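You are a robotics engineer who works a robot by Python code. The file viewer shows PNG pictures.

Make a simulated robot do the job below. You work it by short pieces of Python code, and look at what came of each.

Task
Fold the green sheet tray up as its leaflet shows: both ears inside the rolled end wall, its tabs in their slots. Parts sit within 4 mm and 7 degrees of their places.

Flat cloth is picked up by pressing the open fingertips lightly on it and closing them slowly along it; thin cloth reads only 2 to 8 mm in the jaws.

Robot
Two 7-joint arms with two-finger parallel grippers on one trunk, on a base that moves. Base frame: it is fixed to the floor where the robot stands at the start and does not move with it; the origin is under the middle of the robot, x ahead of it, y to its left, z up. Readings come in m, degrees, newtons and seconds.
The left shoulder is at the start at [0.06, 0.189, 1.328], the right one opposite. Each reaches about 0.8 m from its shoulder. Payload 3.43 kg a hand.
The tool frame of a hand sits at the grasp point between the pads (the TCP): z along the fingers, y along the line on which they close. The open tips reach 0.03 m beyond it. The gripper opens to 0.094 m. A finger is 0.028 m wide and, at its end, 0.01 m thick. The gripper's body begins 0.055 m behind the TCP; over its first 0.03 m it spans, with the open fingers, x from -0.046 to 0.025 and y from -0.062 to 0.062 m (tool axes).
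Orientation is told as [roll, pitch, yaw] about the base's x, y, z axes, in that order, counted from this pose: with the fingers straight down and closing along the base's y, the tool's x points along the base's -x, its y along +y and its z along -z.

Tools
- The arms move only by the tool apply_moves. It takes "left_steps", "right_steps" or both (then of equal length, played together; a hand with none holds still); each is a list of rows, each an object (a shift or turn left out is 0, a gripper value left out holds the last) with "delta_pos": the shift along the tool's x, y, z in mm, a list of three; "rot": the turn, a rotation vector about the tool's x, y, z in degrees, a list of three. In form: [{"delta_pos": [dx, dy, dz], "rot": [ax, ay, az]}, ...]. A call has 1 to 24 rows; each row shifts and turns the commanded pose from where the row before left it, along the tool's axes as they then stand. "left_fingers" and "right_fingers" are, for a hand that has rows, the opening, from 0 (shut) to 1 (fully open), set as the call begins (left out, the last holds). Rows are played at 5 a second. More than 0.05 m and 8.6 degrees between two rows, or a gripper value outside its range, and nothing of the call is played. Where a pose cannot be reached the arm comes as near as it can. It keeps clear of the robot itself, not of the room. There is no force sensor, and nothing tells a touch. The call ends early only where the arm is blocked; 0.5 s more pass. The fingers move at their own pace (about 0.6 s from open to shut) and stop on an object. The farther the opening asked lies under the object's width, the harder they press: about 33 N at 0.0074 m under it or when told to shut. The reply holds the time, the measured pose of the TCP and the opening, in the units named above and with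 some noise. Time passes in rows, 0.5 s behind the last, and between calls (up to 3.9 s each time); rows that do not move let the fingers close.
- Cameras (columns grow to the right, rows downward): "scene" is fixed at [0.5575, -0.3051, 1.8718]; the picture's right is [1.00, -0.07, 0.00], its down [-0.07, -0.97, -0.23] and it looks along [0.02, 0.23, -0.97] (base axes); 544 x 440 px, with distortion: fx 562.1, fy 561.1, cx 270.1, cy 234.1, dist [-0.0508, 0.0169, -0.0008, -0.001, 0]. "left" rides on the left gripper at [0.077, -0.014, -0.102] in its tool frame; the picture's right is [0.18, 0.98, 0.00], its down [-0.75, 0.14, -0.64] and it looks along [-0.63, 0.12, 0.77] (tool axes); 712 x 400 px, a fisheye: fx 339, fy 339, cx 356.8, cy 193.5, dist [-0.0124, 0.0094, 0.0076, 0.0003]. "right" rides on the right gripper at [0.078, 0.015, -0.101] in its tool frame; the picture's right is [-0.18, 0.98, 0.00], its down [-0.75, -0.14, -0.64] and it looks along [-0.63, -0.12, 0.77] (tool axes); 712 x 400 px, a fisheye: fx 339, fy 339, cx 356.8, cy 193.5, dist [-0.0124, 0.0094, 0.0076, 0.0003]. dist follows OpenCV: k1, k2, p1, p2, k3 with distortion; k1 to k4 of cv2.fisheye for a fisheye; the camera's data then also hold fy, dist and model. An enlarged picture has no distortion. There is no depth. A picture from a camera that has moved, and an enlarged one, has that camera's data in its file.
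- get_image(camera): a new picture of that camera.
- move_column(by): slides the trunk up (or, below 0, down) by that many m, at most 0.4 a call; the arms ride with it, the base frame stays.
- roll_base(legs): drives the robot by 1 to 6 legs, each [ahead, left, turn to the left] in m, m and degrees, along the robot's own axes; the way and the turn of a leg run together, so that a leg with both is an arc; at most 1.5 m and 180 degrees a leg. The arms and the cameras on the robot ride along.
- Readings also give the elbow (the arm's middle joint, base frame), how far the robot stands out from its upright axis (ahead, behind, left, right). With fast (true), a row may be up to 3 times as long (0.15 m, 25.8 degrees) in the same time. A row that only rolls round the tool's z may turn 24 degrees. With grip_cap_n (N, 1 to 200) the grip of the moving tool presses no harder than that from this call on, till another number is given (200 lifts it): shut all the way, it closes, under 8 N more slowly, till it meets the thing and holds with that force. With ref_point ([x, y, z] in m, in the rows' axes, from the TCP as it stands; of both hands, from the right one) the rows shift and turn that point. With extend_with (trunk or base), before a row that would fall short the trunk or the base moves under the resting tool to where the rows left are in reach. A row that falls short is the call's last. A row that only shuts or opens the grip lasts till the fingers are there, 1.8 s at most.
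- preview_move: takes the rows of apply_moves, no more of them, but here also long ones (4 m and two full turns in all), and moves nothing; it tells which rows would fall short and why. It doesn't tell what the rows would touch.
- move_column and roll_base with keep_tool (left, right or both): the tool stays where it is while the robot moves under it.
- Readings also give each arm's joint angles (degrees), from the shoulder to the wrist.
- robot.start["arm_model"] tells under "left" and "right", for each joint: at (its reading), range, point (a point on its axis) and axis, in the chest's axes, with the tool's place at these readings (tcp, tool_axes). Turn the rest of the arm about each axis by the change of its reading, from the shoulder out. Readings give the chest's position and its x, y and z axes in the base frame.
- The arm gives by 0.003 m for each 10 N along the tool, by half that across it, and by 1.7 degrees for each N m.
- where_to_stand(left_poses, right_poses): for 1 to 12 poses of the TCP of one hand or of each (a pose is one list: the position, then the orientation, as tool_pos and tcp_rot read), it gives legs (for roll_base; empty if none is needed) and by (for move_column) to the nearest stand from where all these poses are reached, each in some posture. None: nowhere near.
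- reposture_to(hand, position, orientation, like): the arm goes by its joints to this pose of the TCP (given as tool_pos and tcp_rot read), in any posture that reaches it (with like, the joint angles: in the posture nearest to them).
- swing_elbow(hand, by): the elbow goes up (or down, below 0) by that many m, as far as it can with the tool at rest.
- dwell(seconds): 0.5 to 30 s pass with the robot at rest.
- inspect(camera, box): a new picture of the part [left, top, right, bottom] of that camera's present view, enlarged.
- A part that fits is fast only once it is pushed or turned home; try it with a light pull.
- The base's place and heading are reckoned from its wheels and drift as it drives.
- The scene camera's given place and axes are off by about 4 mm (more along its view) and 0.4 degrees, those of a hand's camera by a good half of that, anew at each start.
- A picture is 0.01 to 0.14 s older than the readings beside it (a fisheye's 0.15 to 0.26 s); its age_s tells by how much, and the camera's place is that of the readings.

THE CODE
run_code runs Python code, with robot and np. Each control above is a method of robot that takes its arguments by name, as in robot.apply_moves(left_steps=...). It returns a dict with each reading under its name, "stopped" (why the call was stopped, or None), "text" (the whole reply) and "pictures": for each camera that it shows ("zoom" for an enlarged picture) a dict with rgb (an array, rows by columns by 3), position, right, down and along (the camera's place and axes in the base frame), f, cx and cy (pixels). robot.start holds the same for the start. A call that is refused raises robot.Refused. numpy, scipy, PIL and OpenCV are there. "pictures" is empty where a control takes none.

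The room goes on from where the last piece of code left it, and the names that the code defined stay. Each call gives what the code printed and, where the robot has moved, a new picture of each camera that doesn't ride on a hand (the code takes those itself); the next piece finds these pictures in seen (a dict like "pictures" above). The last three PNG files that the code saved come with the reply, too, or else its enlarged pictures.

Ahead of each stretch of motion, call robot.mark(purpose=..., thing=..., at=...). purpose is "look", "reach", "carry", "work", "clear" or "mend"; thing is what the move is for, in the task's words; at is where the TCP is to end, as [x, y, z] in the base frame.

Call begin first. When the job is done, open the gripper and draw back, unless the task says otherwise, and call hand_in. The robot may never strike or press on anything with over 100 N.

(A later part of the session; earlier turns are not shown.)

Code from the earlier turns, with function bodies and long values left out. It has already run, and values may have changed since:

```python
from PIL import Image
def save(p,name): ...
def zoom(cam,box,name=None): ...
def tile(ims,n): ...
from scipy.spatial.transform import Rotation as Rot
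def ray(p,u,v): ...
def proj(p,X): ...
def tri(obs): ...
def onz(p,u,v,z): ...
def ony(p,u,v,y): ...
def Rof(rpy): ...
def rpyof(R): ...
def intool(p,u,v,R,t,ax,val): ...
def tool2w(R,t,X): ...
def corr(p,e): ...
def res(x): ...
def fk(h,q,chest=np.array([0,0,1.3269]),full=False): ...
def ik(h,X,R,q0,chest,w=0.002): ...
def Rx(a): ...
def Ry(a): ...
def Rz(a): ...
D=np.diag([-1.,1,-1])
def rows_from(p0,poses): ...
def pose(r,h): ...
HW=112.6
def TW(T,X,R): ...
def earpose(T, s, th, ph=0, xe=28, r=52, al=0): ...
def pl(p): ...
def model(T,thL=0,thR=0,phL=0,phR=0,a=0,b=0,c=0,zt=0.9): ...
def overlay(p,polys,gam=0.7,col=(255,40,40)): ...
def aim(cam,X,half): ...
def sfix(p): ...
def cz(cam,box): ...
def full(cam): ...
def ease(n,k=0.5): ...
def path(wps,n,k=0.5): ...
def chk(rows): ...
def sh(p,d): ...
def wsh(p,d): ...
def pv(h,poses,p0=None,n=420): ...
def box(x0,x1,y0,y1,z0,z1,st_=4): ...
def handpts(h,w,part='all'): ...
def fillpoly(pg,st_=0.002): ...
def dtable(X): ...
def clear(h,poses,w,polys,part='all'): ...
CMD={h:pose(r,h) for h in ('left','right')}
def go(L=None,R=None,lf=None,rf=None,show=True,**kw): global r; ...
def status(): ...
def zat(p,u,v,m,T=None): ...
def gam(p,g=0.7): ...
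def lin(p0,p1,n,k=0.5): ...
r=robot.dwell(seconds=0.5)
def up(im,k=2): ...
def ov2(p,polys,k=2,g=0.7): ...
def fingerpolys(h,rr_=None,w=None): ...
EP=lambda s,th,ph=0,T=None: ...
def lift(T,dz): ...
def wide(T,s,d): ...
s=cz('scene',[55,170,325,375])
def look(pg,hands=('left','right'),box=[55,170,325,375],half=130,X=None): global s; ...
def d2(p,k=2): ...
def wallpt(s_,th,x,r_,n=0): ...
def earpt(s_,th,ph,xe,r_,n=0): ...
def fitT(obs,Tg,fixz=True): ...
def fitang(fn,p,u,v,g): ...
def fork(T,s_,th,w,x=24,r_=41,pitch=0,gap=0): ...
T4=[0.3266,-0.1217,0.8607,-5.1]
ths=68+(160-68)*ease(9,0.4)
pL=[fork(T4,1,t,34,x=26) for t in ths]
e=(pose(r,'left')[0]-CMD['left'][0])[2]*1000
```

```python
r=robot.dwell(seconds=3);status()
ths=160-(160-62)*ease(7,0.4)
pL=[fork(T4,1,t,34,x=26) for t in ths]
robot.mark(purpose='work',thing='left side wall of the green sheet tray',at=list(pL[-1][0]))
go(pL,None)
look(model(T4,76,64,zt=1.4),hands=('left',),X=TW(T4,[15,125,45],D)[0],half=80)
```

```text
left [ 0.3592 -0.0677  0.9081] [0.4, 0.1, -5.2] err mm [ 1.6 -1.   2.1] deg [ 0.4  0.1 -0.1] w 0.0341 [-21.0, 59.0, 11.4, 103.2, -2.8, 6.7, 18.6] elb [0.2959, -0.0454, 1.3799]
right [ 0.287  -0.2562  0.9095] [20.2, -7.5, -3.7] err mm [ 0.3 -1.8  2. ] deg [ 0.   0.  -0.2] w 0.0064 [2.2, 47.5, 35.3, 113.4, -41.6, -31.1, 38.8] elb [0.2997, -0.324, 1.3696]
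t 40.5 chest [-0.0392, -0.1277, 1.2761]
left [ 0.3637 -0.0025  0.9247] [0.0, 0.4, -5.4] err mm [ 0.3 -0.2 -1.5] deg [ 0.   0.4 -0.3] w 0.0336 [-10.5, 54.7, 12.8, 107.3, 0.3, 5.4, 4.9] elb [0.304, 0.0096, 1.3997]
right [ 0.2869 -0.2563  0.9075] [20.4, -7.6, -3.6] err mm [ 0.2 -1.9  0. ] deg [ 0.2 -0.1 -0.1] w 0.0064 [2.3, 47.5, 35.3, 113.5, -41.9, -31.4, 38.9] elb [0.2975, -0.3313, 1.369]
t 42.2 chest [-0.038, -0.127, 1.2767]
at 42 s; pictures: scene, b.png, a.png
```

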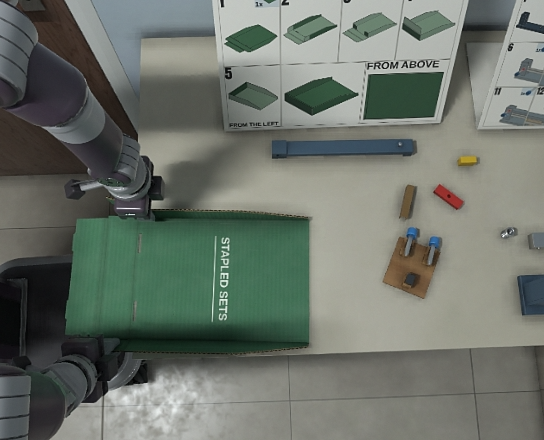

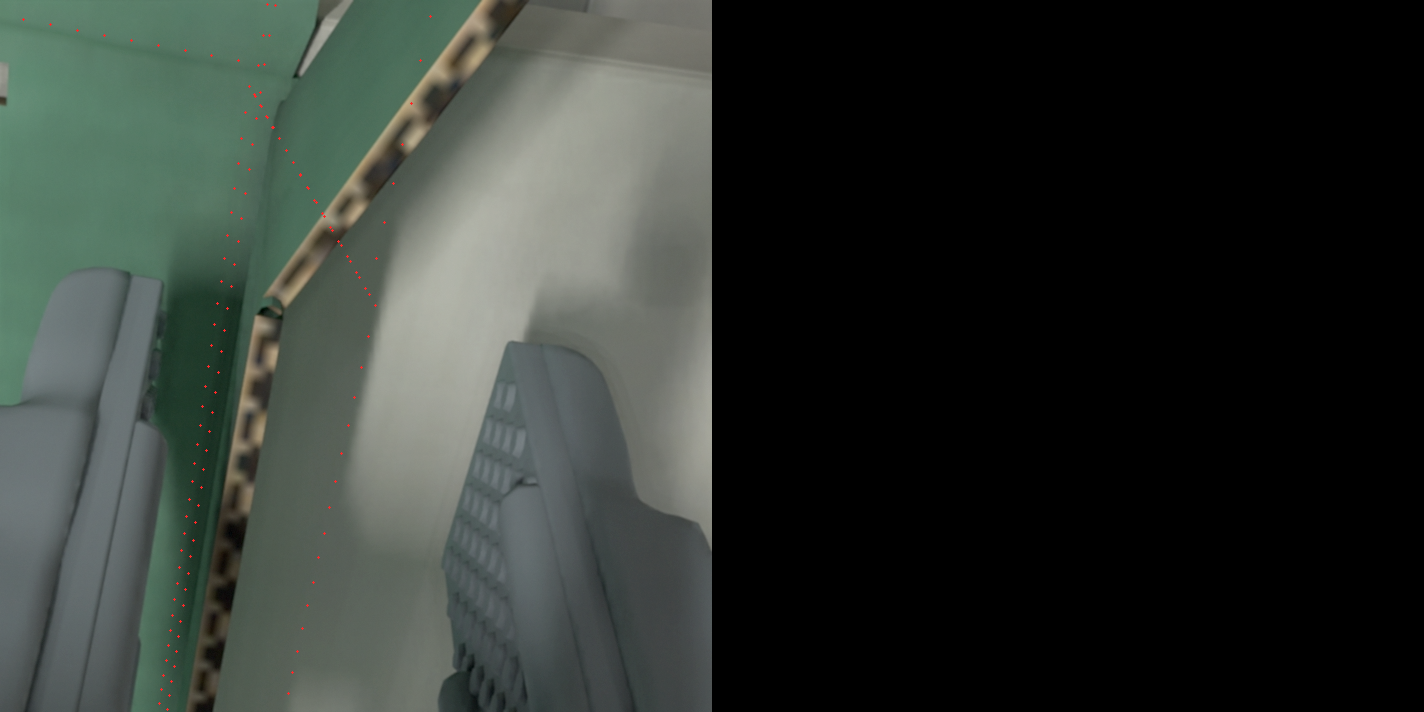

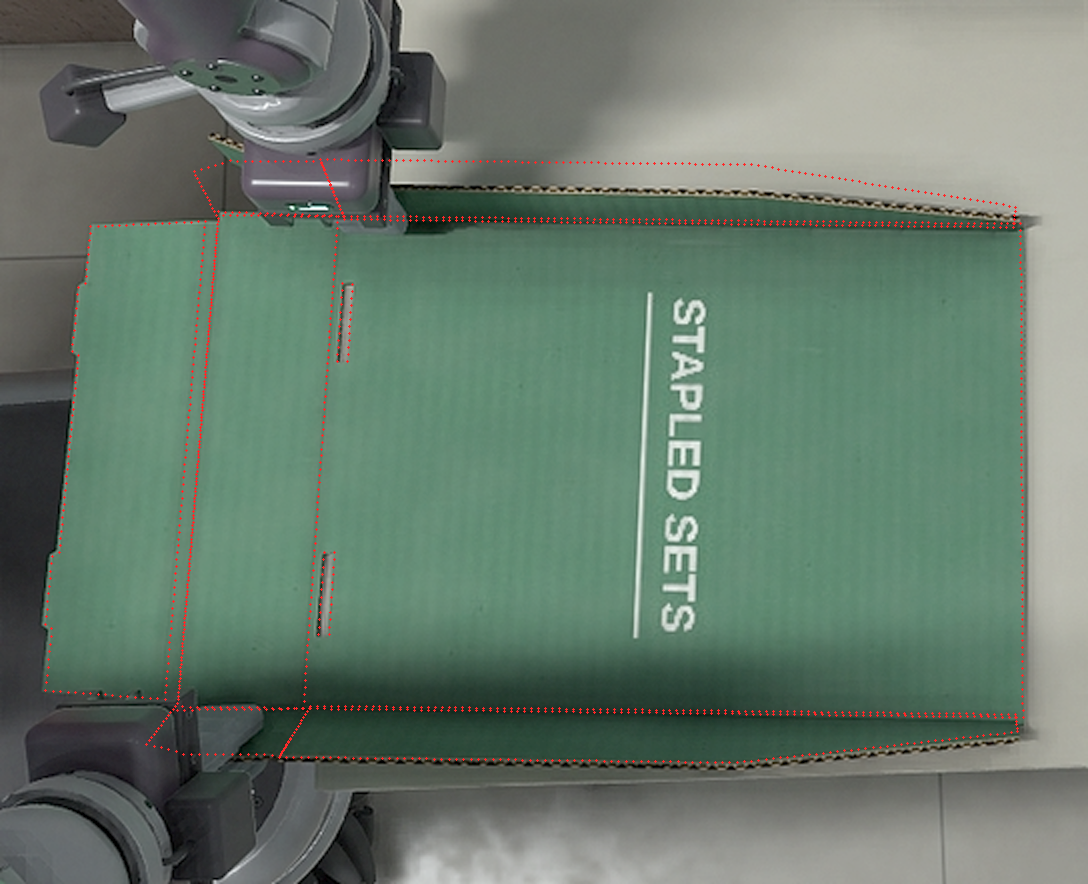

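```python
def intray(T,X): return (Rz(T[3]).T@(np.array(X)-T[:3])*1000).round(1)
a=aim('left',TW(T4,[15,125,45],D)[0],80)
print('wall top',intray(T4,onz(a,269,318,0.8607+0.054)),intray(T4,onz(a,208,705,0.8607+0.054)))
print('slot corner',intray(T4,onz(a,8,64,0.8621)),'corner',intray(T4,onz(a,296,77,0.8621)))
print('ear top',intray(T4,onz(a,502,3,0.8607+0.052)),intray(T4,onz(a,278,298,0.8607+0.052)))
q=d2(s);print('scene L wall',fitang(lambda t:TW(T4,wallpt(1,t,194.5,54),D)[0],q,755,193,[85]))
```

```text
wall top [  5.3 115.3  54. ] [ 51.4 115.9  54. ]
slot corner [ 5.1 83.8  1.4] corner [  0.7 116.4   1.4]
ear top [-22.8 128.9  52. ] [  4.2 115.9  52. ]
scene L wall (array([92.]), array([-4.3, -0.1]))
at 42 s; pictures: 213_zoom.png
```

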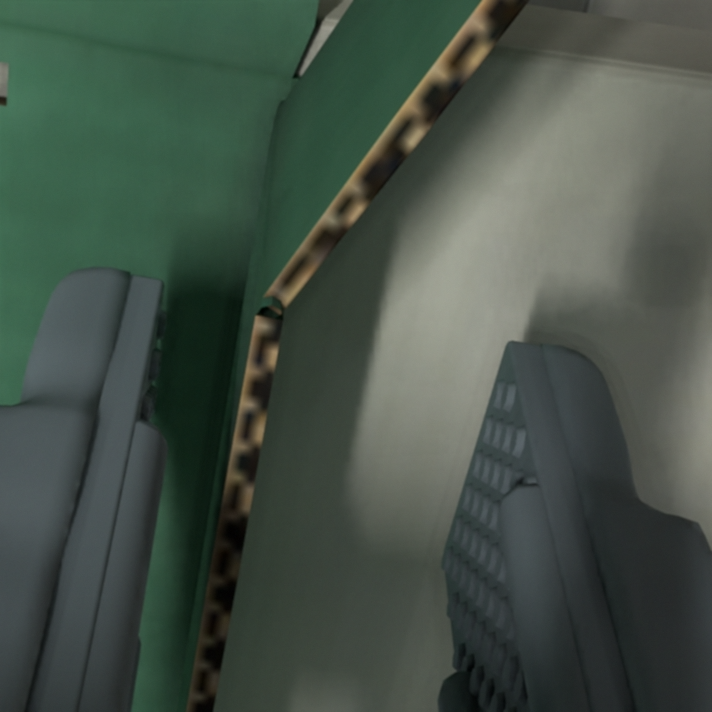

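```python
aL=TW(T4,[26,114.5,52],D)
robot.mark(purpose='reach',thing='left side wall of the green sheet tray',at=list(aL[0]))
go(lin(CMD['left'],aL,2),None,show=False)
go([aL],None,lf=0.0,grip_cap_n=25,show=False)
def rotabout(p,T,pt,axis,ang):
    o=TW(T,pt,D)[0];A=Rot.from_rotvec(Rz(T[3])@np.array(axis,float)*np.radians(ang)).as_matrix()
    return o+A@(p[0]-o),A@p[1]
pR=[rotabout(CMD['right'],T4,[0,-HW,0],[1,0,0],-t) for t in 40*ease(6,0.4)]
robot.mark(purpose='work',thing='right side wall of the green sheet tray',at=list(pR[-1][0]))
go(None,pR)
look(model(T4,90,106,-27,4,zt=1.4))
```

```text
left [ 0.3611 -0.0098  0.9111] [-0.1, 0.1, -5.1] err mm [-1.6  0.2 -1.6] deg [-0.1  0.1  0. ] w 0.0065 [-11.9, 56.8, 13.4, 105.8, -0.5, 4.0, 7.2] elb [0.3084, 0.0004, 1.3834]
right [ 0.2913 -0.2185  0.9123] [-19.3, -4.4, 1.0] err mm [1.4 0.5 0.9] deg [0.7 0.3 0.1] w 0.0065 [-32.9, 63.7, 2.4, 121.2, 88.5, -18.7, -54.6] elb [0.2723, -0.1508, 1.3793]
t 46.1 chest [-0.038, -0.1266, 1.2767]
at 46 s; pictures: scene, b.png, a.png
```

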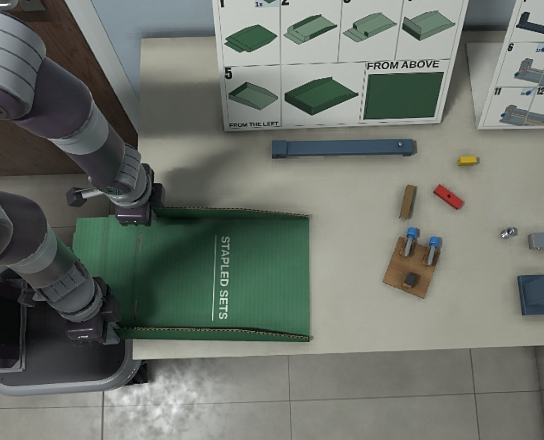

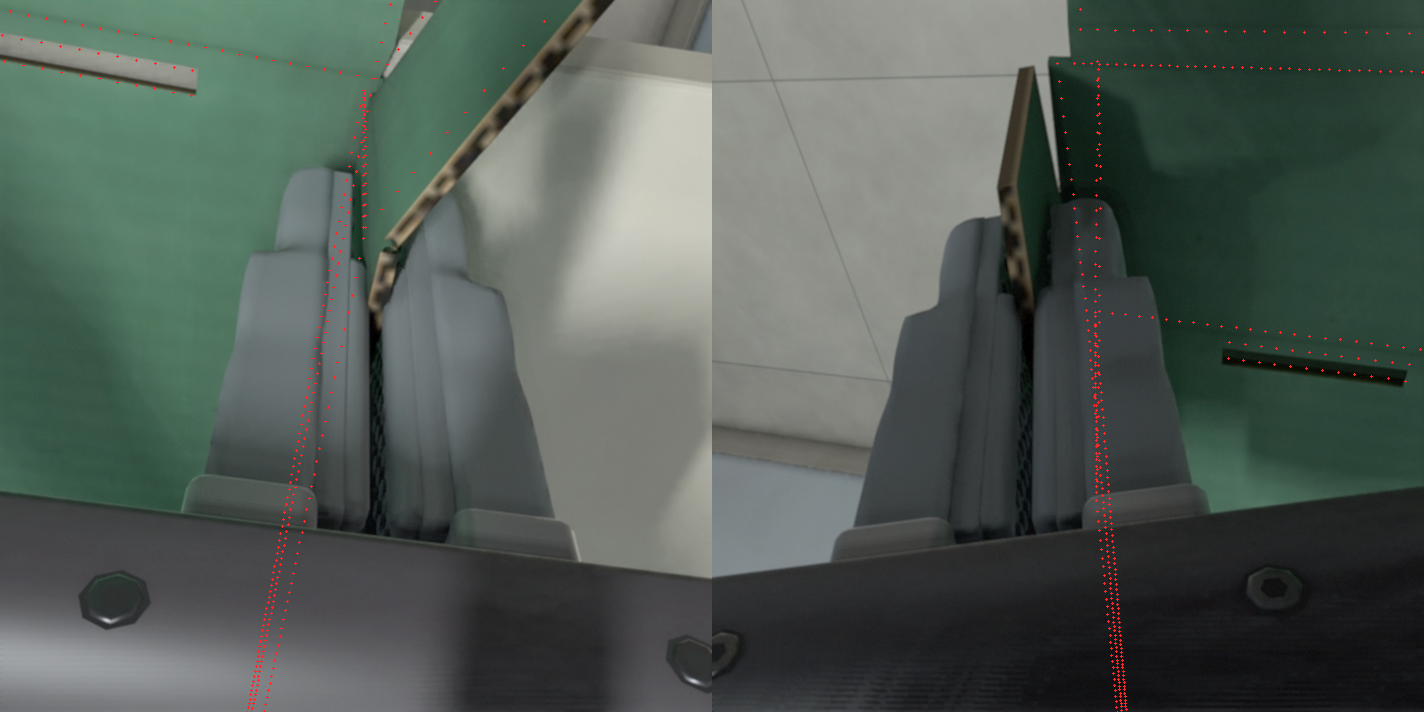

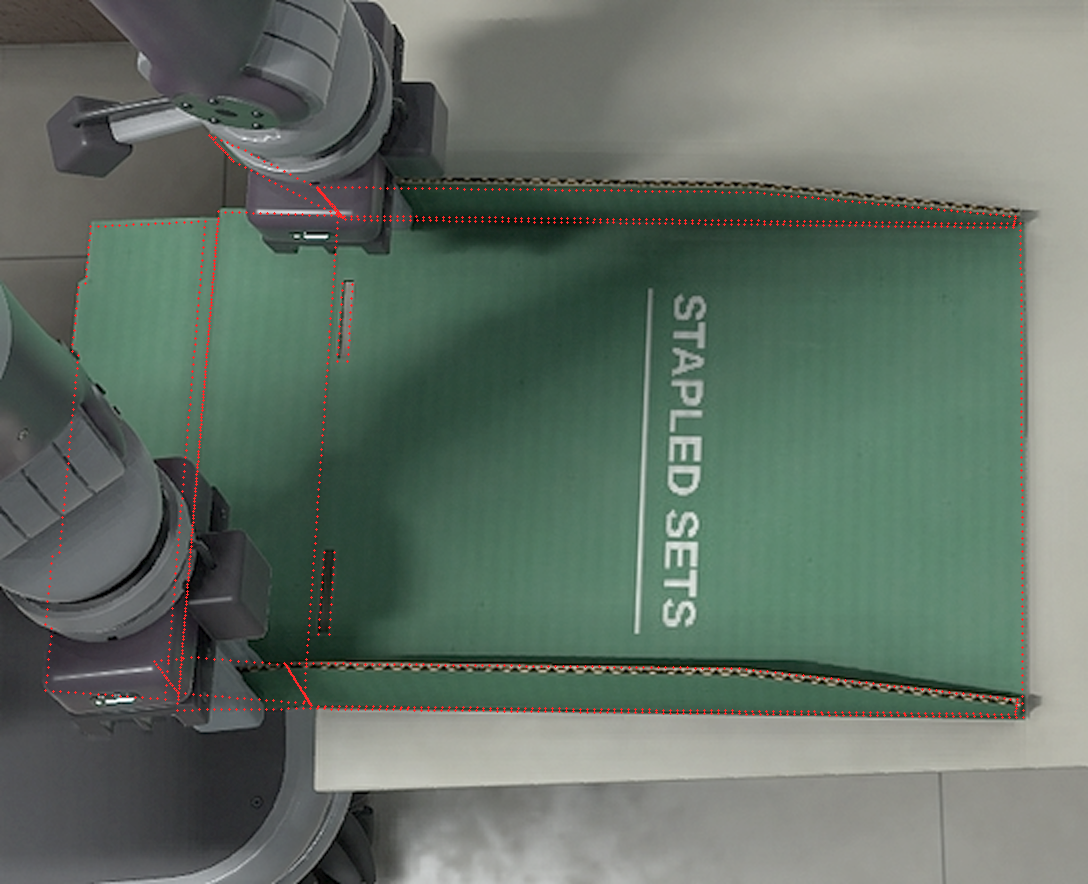

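```python
T4=[0.3270,-0.1205,0.8607,-5.1]
w1=TW(T4,[-26,-HW-27,15+30],Ry(-6)@D)
w2=TW(T4,[28,-HW-27,20+30],D)
pR=path([CMD['right'],w1],5,0.4)+path([w1,w2],4,0.6)
print(chk(rows_from(CMD['right'],pR)))
robot.mark(purpose='reach',thing='right side wall of the green sheet tray',at=list(w2[0]))
go(None,pR,rf=0.58)
look(model(T4,90,39,-27,0,zt=1.4),hands=('right',))
```

```text
(np.float64(16.6), np.float64(4.9))
left [ 0.3608 -0.01    0.9111] [-0.1, 0.2, -5.1] err mm [-1.9 -0.  -1.6] deg [-0.1  0.2  0. ] w 0.0064 [-11.9, 56.0, 16.3, 103.5, -0.8, 4.2, 7.5] elb [0.3052, 0.0001, 1.3874]
right [ 0.3422 -0.2628  0.913 ] [0.0, 0.1, -5.2] err mm [-0.3 -0.8  2.3] deg [ 0.   0.1 -0.1] w 0.0545 [-9.3, 51.9, 22.5, 104.8, 5.1, 0.8, 9.3] elb [0.3031, -0.2687, 1.3874]
t 48.5 chest [-0.0375, -0.1267, 1.2798]
at 48 s; pictures: scene, b.png, a.png
```

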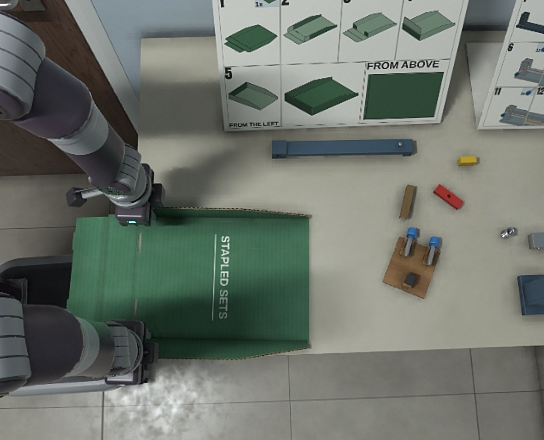

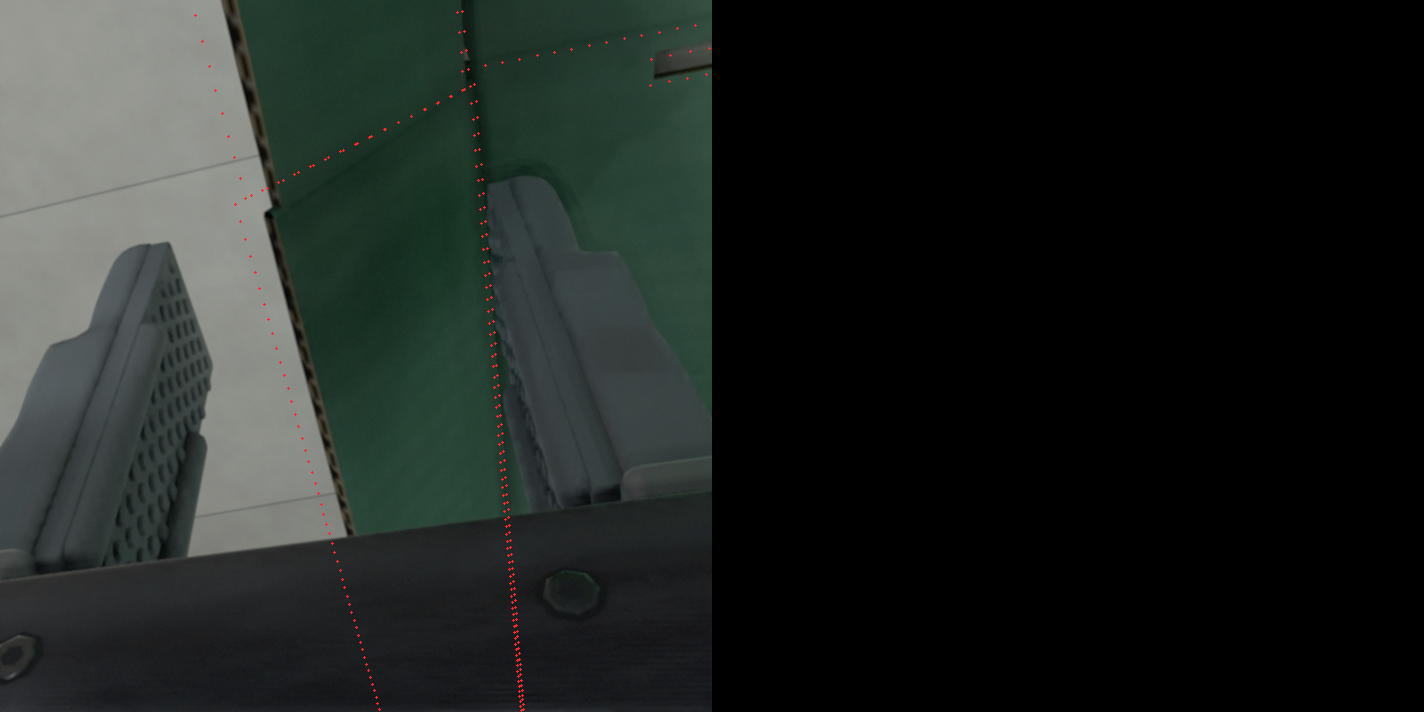

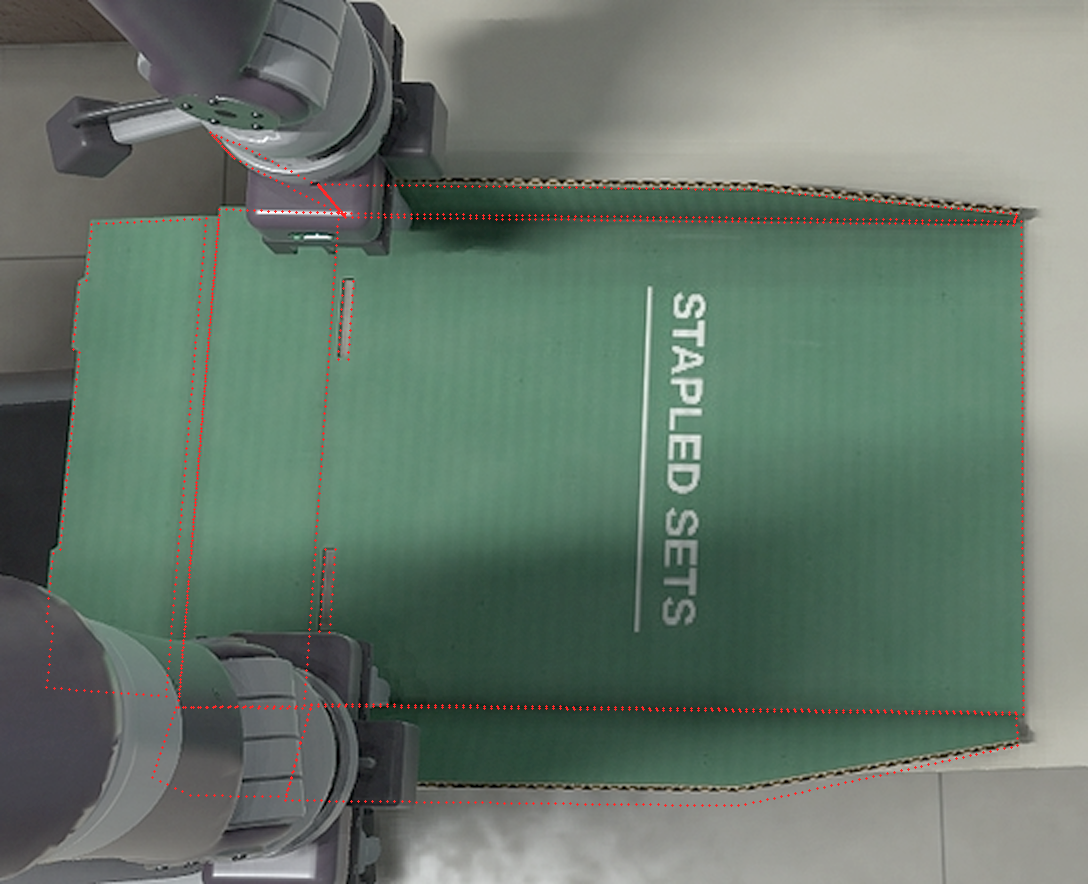

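```python
T4=[0.3272,-0.1200,0.8607,-5.1]
ths=45+(160-45)*ease(11,0.5)
pR=[fork(T4,-1,t,34,x=28) for t in ths]
robot.mark(purpose='work',thing='right side wall of the green sheet tray',at=list(pR[-1][0]))
go(None,pR,rf=0.36)
look(model(T4,90,155,-27,0,zt=1.4),X=TW(T4,[0,-80,15],D)[0],half=80)
```

```text
left [ 0.3608 -0.0088  0.9106] [0.3, 0.3, -5.2] err mm [-1.9  1.2 -2.1] deg [ 0.3  0.3 -0.1] w 0.0065 [-11.8, 54.8, 15.9, 104.2, -3.1, 5.3, 9.7] elb [0.3047, 0.0007, 1.3836]
right [ 0.3495 -0.1831  0.915 ] [-0.9, 0.1, -5.2] err mm [-0.5 -3.3  9. ] deg [-0.9  0.2 -0.1] w 0.035 [-22.3, 52.2, 20.2, 100.0, -5.6, 8.1, 33.1] elb [0.2853, -0.2101, 1.3849]
t 51.0 chest [-0.0396, -0.1267, 1.2717]
at 53 s; pictures: scene, b.png, a.png
```

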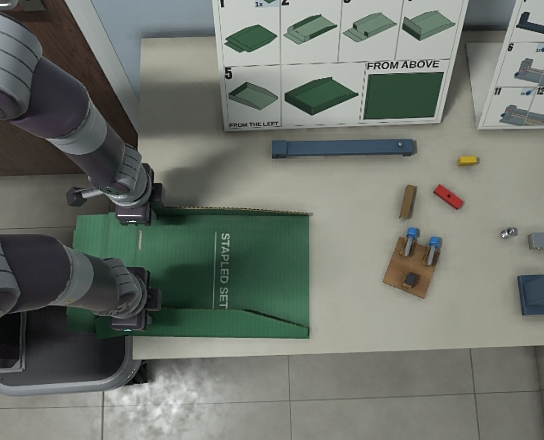

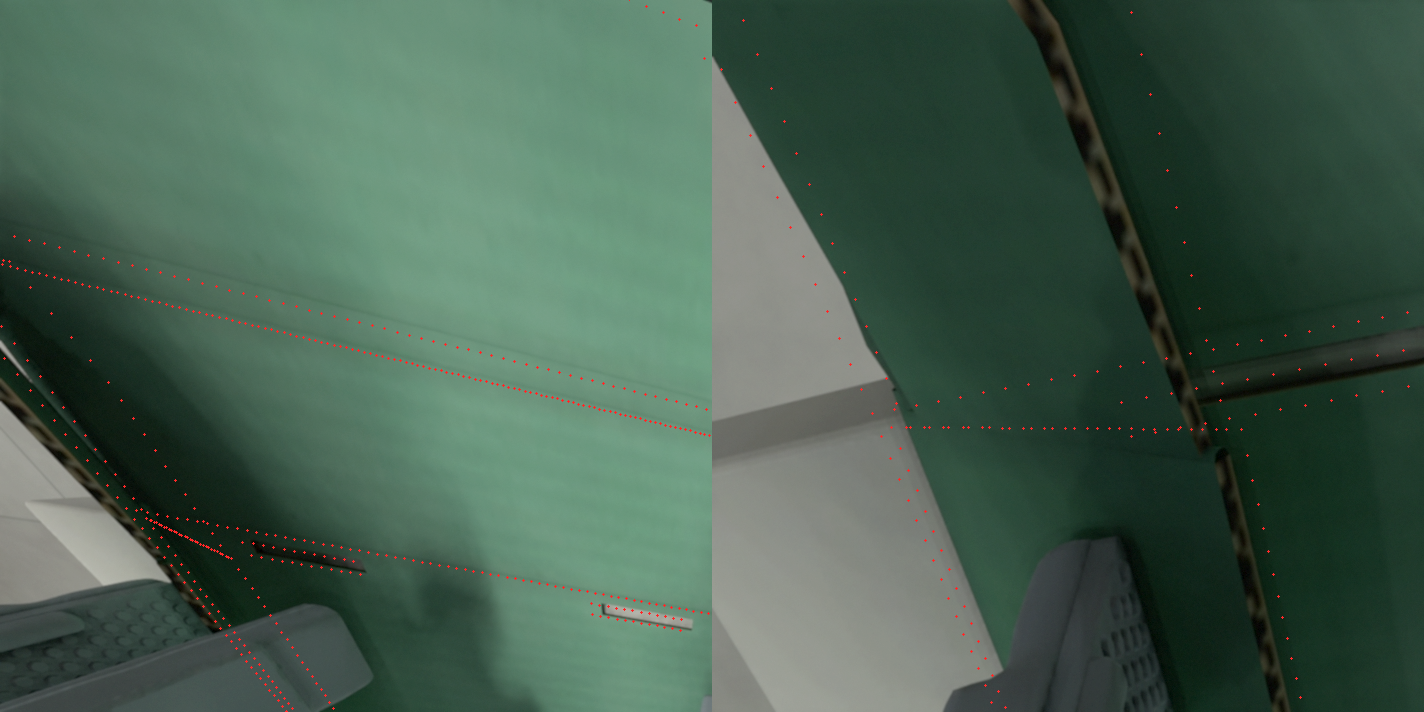

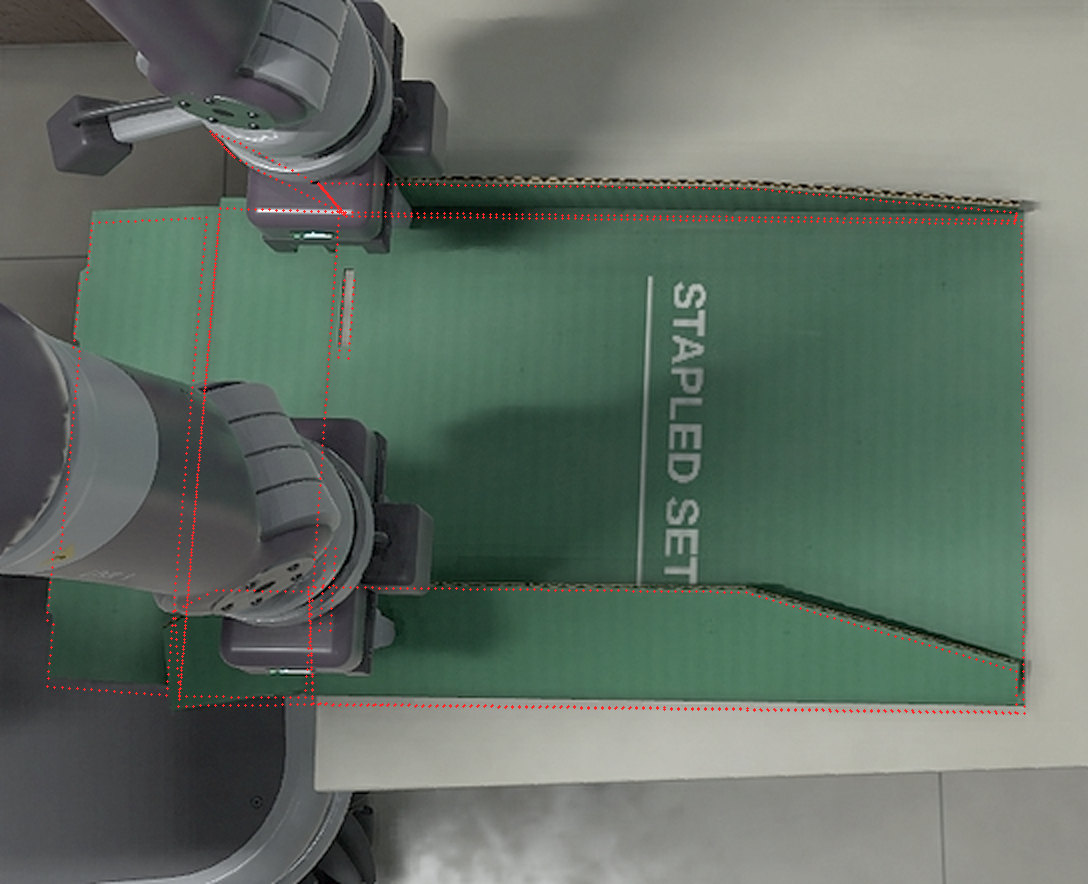

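```python
r=robot.dwell(seconds=0.5);status()
if (pose(r,'right')[0]-CMD['right'][0])[2]>0.006:
    r=robot.dwell(seconds=2);status()
look(model(T4,90,155,-27,-30,zt=1.4),X=TW(T4,[-10,-85,25],D)[0],half=110)
```

```text
left [ 0.3608 -0.0087  0.9106] [0.3, 0.3, -5.2] err mm [-1.9  1.3 -2.1] deg [ 0.3  0.3 -0.1] w 0.0065 [-11.9, 54.6, 15.9, 104.4, -2.8, 5.2, 9.5] elb [0.3058, 0.002, 1.3837]
right [ 0.3501 -0.1824  0.9114] [-0.4, 0.1, -5.2] err mm [ 0.1 -2.6  5.4] deg [-0.4  0.1 -0.1] w 0.0345 [-22.3, 52.6, 20.4, 99.8, -2.9, 7.5, 30.3] elb [0.2838, -0.2061, 1.3852]
t 54.7 chest [-0.038, -0.1277, 1.2711]
at 55 s; pictures: scene, b.png, a.png
```

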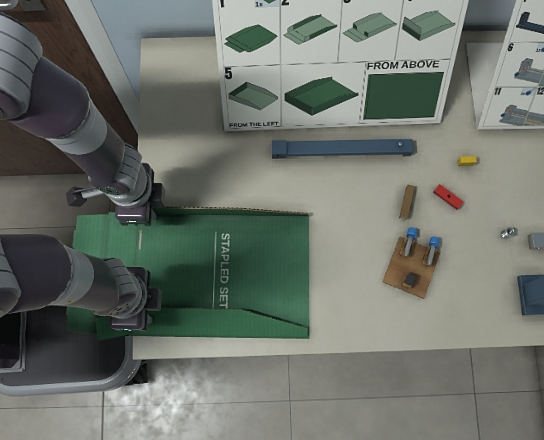

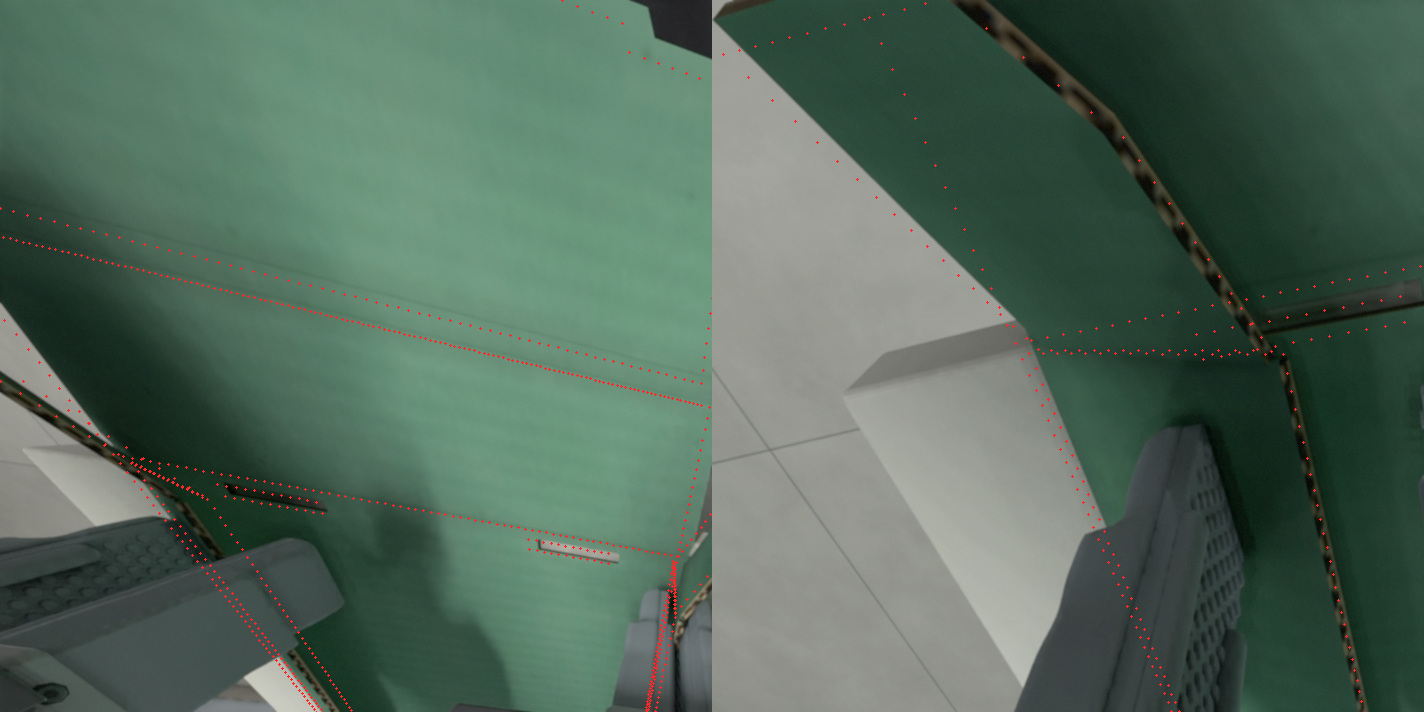

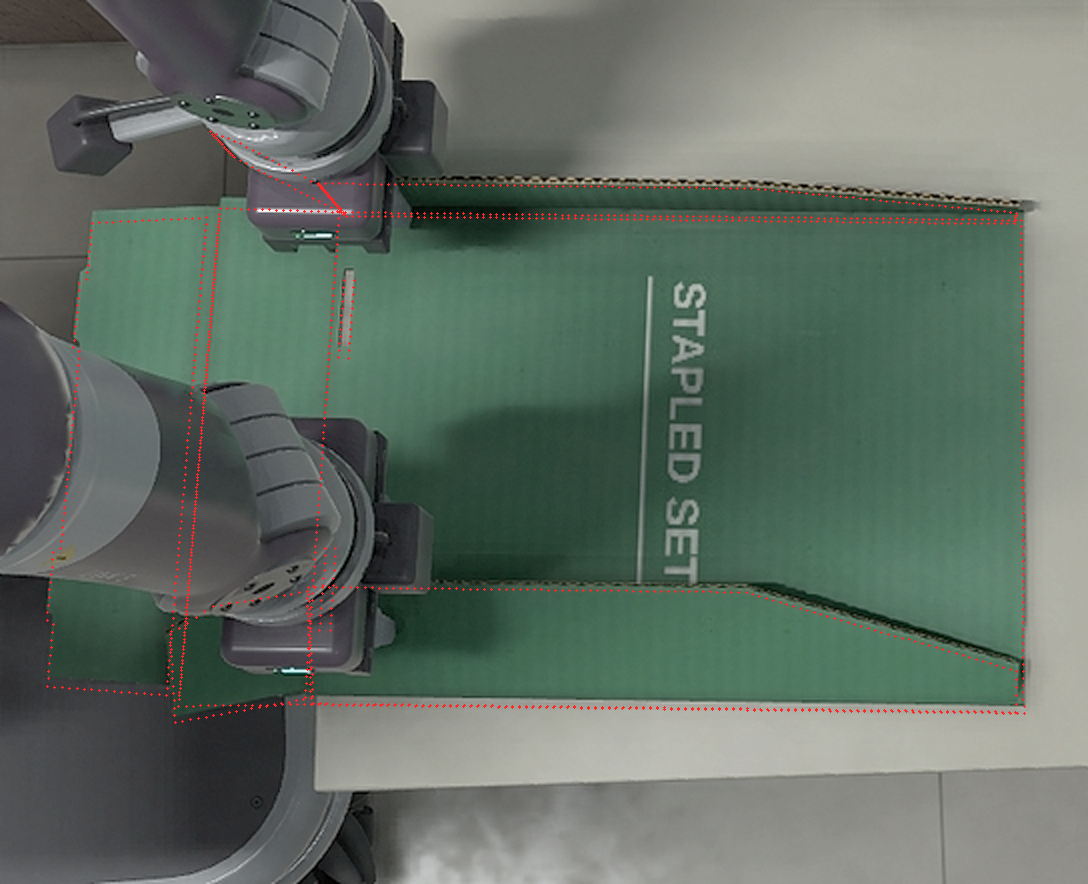

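```python
ths=160-(160-72)*ease(7,0.4)
pR=[fork(T4,-1,t,34,x=28) for t in ths]
robot.mark(purpose='work',thing='right side wall of the green sheet tray',at=list(pR[-1][0]))
go(None,pR)
pg=model(T4,90,87,-27,-10,zt=1.4)
a=aim('left',TW(T4,[-20,120,40],D)[0],130);b=aim('right',TW(T4,[-20,-115,40],D)[0],130)
Image.fromarray(tile([overlay(a,pg),overlay(b,pg)],2)).save('b.png')
look(pg,hands=())
```

```text
left [ 0.3629 -0.0099  0.912 ] [0.1, 0.2, -5.2] err mm [ 0.2  0.1 -0.7] deg [ 0.1  0.2 -0.1] w 0.0067 [-11.9, 54.5, 15.9, 104.6, -0.7, 5.1, 7.4] elb [0.3058, 0.002, 1.3837]
right [ 0.346  -0.2367  0.9294] [0.1, 0.1, -5.1] err mm [ 1.  -1.   0.1] deg [ 0.1  0.1 -0. ] w 0.0335 [-13.6, 46.9, 22.8, 105.7, 1.4, 4.6, 17.3] elb [0.2868, -0.2499, 1.4013]
t 56.6 chest [-0.0372, -0.1275, 1.2717]
at 57 s; pictures: scene, b.png, a.png
```

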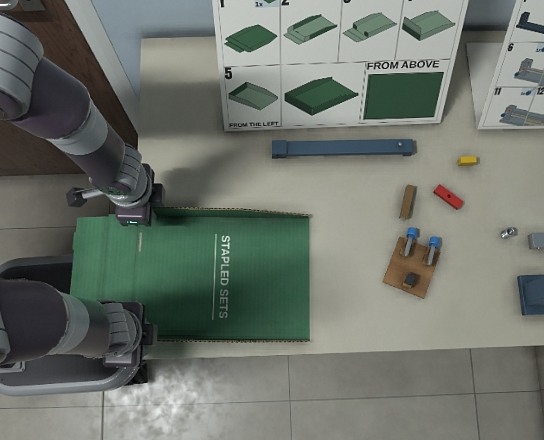

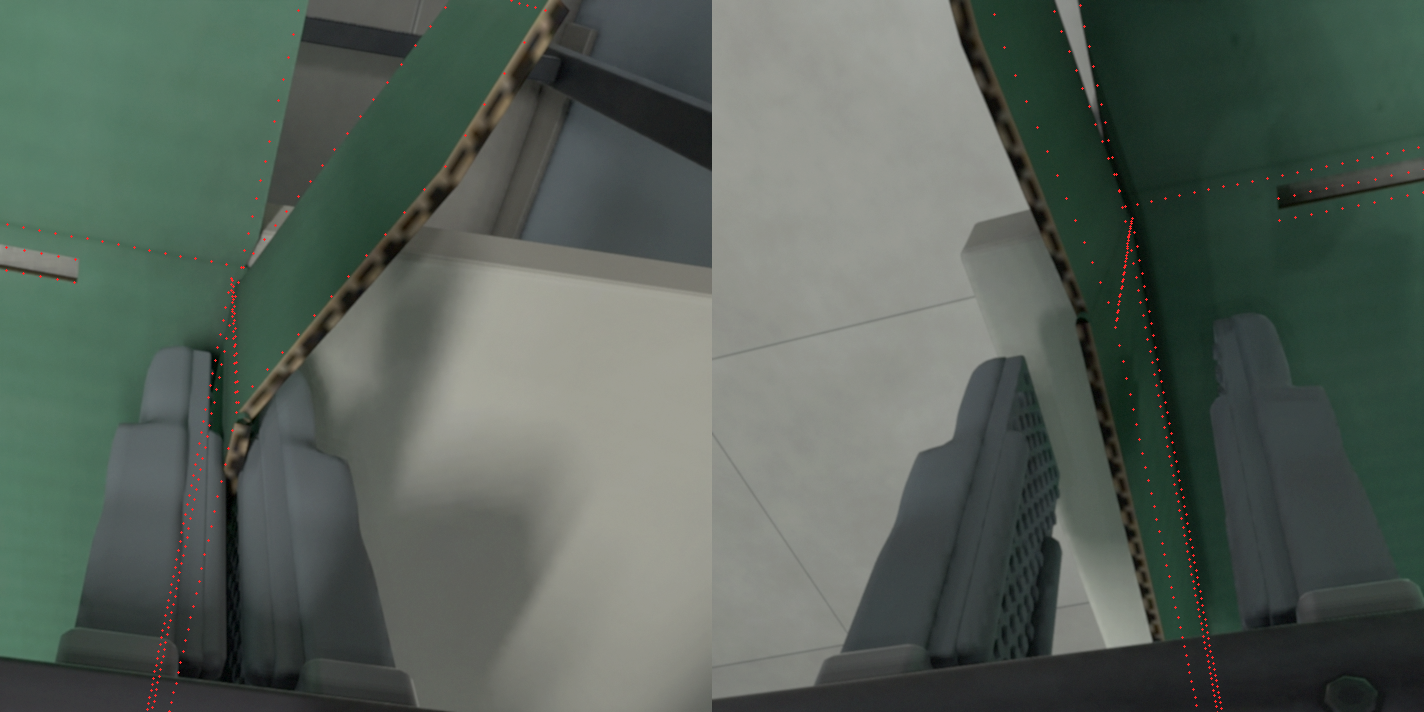

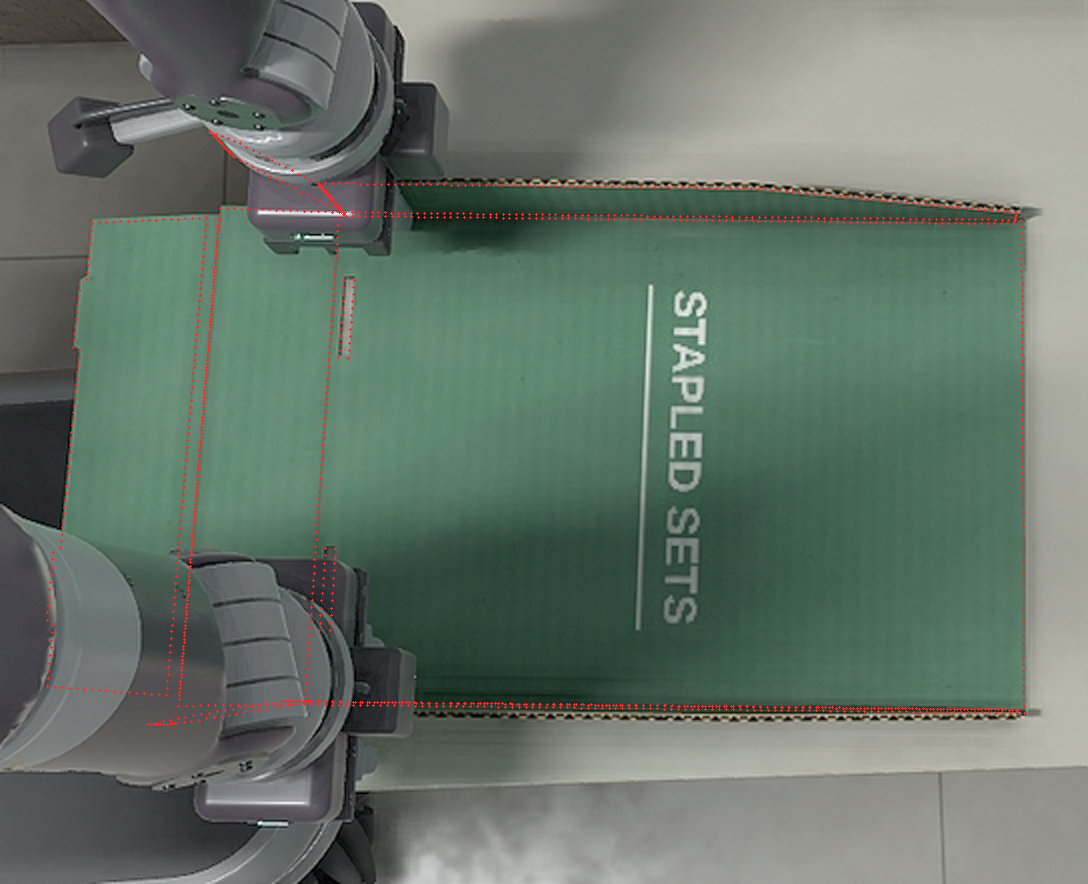

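```python
print('R wall top',intray(T4,onz(b,1082-712,322,0.8607+0.0535)),intray(T4,onz(b,1158-712,638,0.8607+0.0535)),'slot',intray(T4,onz(b,1278-712,186,0.8621)))
q=d2(s);print('scene R wall',fitang(lambda t:TW(T4,wallpt(-1,t,194.5,54),D)[0],q,740,715,[85]))
T4b=[0.3276,-0.1180,0.8607,-5.1]
ths=75+(162-75)*ease(8,0.5)
pR=[fork(T4b,-1,t,34,x=28) for t in ths]
robot.mark(purpose='work',thing='right side wall of the green sheet tray',at=list(pR[-1][0]))
go(None,pR)
for i in range(3):
    r=robot.dwell(seconds=1.5);e=(pose(r,'right')[0]-CMD['right'][0])*1000;print(r['time'],e,r['right_tool_pos'])
    if e[2]<4.6: break
look(model(T4,90,157,-27,-40,zt=1.4),X=TW(T4,[-10,-85,25],D)[0],half=110)
```

```text
R wall top [   1.3 -119.2   53.5] [  77.  -119.4   53.5] slot [  2.1 -80.    1.4]
scene R wall (array([84.7]), array([-1.2, -0. ]))
left [ 0.3604 -0.0097  0.9109] [0.2, 0.2, -5.2] err mm [-2.3  0.3 -1.8] deg [ 0.2  0.2 -0.1] w 0.0068 [-11.9, 54.9, 15.8, 104.1, -1.6, 5.4, 8.4] elb [0.3059, 0.0034, 1.383]
right [ 0.3507 -0.1813  0.914 ] [-1.0, 0.1, -5.2] err mm [ 0.3 -4.   9.3] deg [-1.   0.2 -0.1] w 0.0352 [-22.6, 52.3, 20.7, 98.9, -5.9, 8.7, 33.5] elb [0.2854, -0.2059, 1.3788]
t 58.5 chest [-0.0412, -0.1281, 1.2721]
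60.1 [-0.4187 -3.5975  5.8988] [0.35, -0.1809, 0.9106]
61.7 [ 0.3813 -1.7975  4.0988] [0.3508, -0.1791, 0.9088]
at 64 s; pictures: scene, b.png, a.png
```

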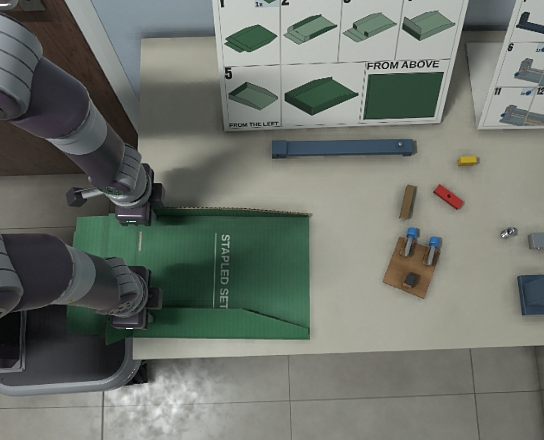

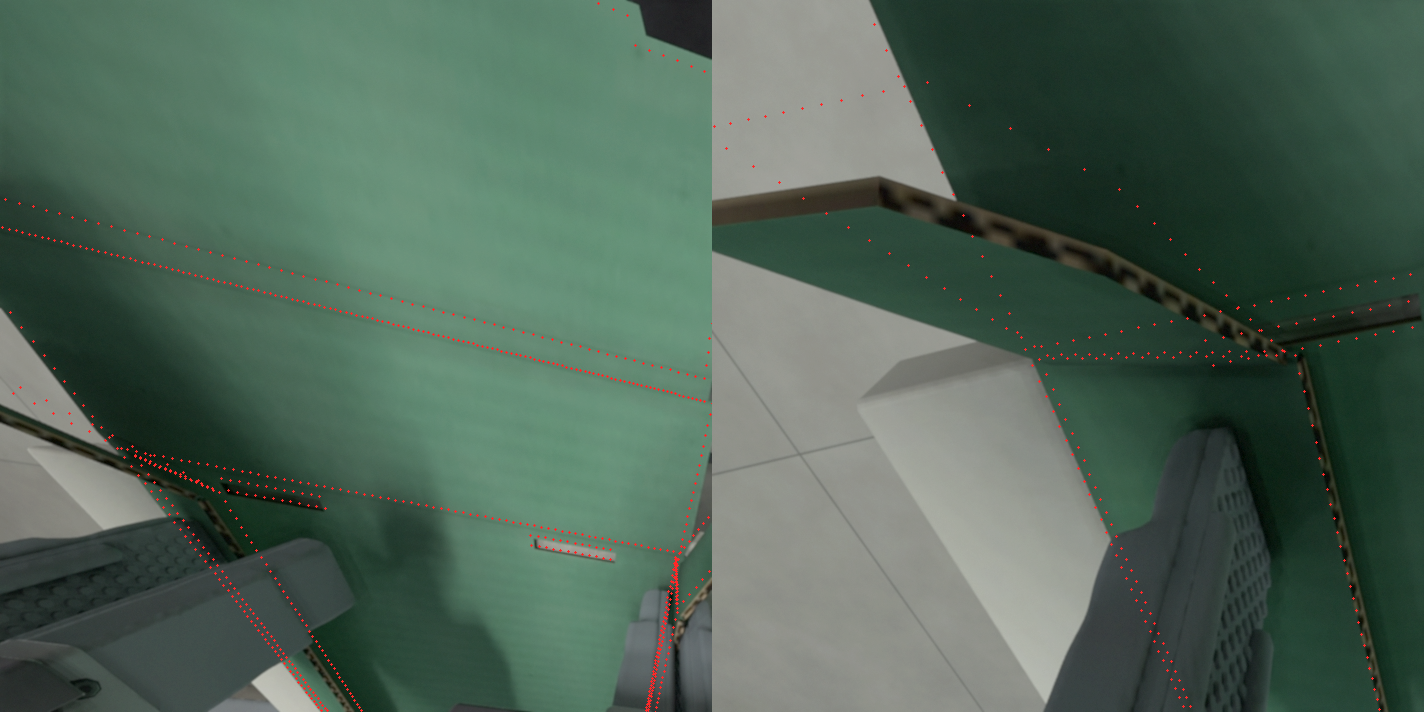

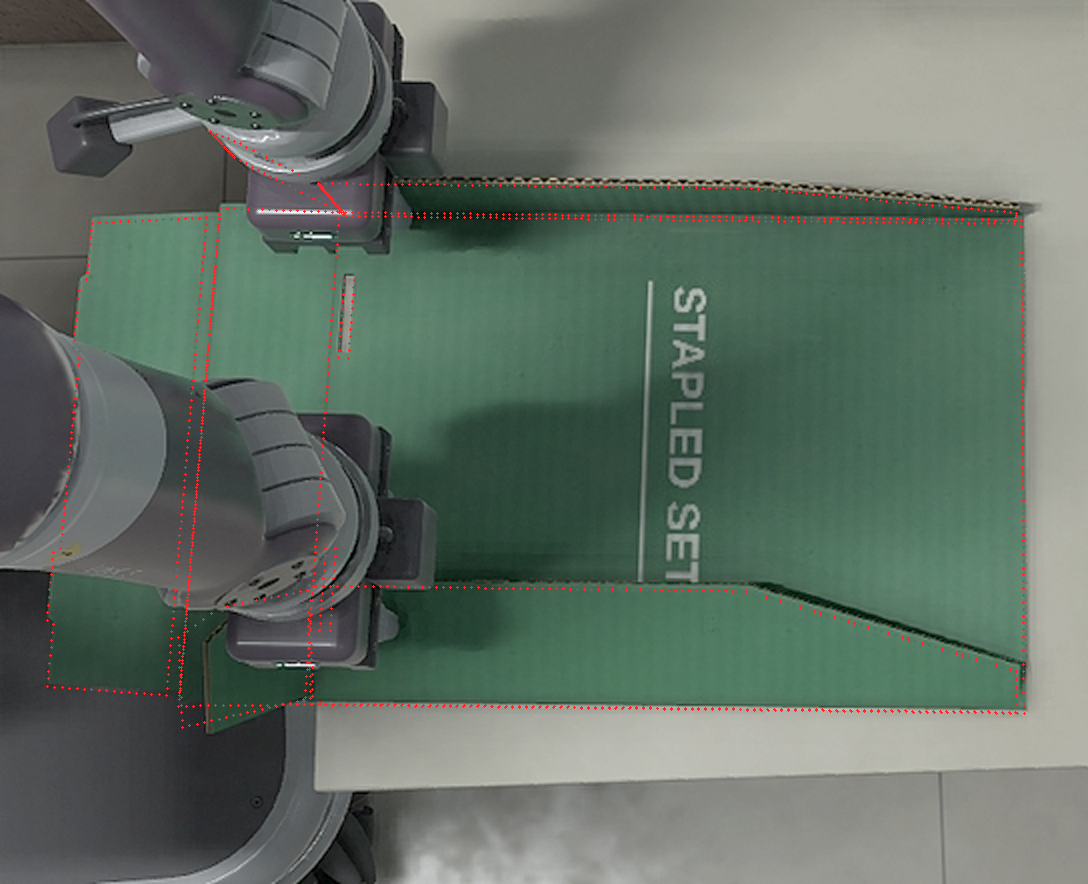

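```python
print('ear now',fitang(lambda t:TW(T4,earpt(-1,157,t,59,42.4),D)[0],aim('right',TW(T4,[-10,-85,25],D)[0],110),880-712,191,[-50]))
ths=162-(162-78)*ease(6,0.4)
pR=[fork(T4,-1,t,34,x=28) for t in ths]
robot.mark(purpose='work',thing='right side wall of the green sheet tray',at=list(pR[-1][0]))
go(None,pR)
pg=model(T4,90,89,-27,-25,zt=1.4)
a=aim('left',TW(T4,[-25,125,40],D)[0],130);b=aim('right',TW(T4,[-25,-120,40],D)[0],130)
Image.fromarray(tile([overlay(a,pg),overlay(b,pg)],2)).save('b.png')
look(pg,hands=())
```

```text
ear now (array([-50.1]), array([28.7,  2.1]))
left [ 0.3621 -0.0085  0.912 ] [0.2, 0.2, -5.3] err mm [-0.6  1.5 -0.7] deg [ 0.2  0.2 -0.2] w 0.0067 [-11.9, 54.5, 15.9, 104.6, -0.7, 5.0, 7.4] elb [0.3052, 0.0008, 1.3868]
right [ 0.3448 -0.2312  0.9312] [0.1, -0.1, -5.3] err mm [-0.7 -0.9  0.7] deg [ 0.1 -0.1 -0.2] w 0.0337 [-14.6, 46.4, 23.3, 105.2, 1.2, 4.9, 18.5] elb [0.2825, -0.2475, 1.4064]
t 65.7 chest [-0.037, -0.1272, 1.2698]
at 66 s; pictures: scene, b.png, a.png
```

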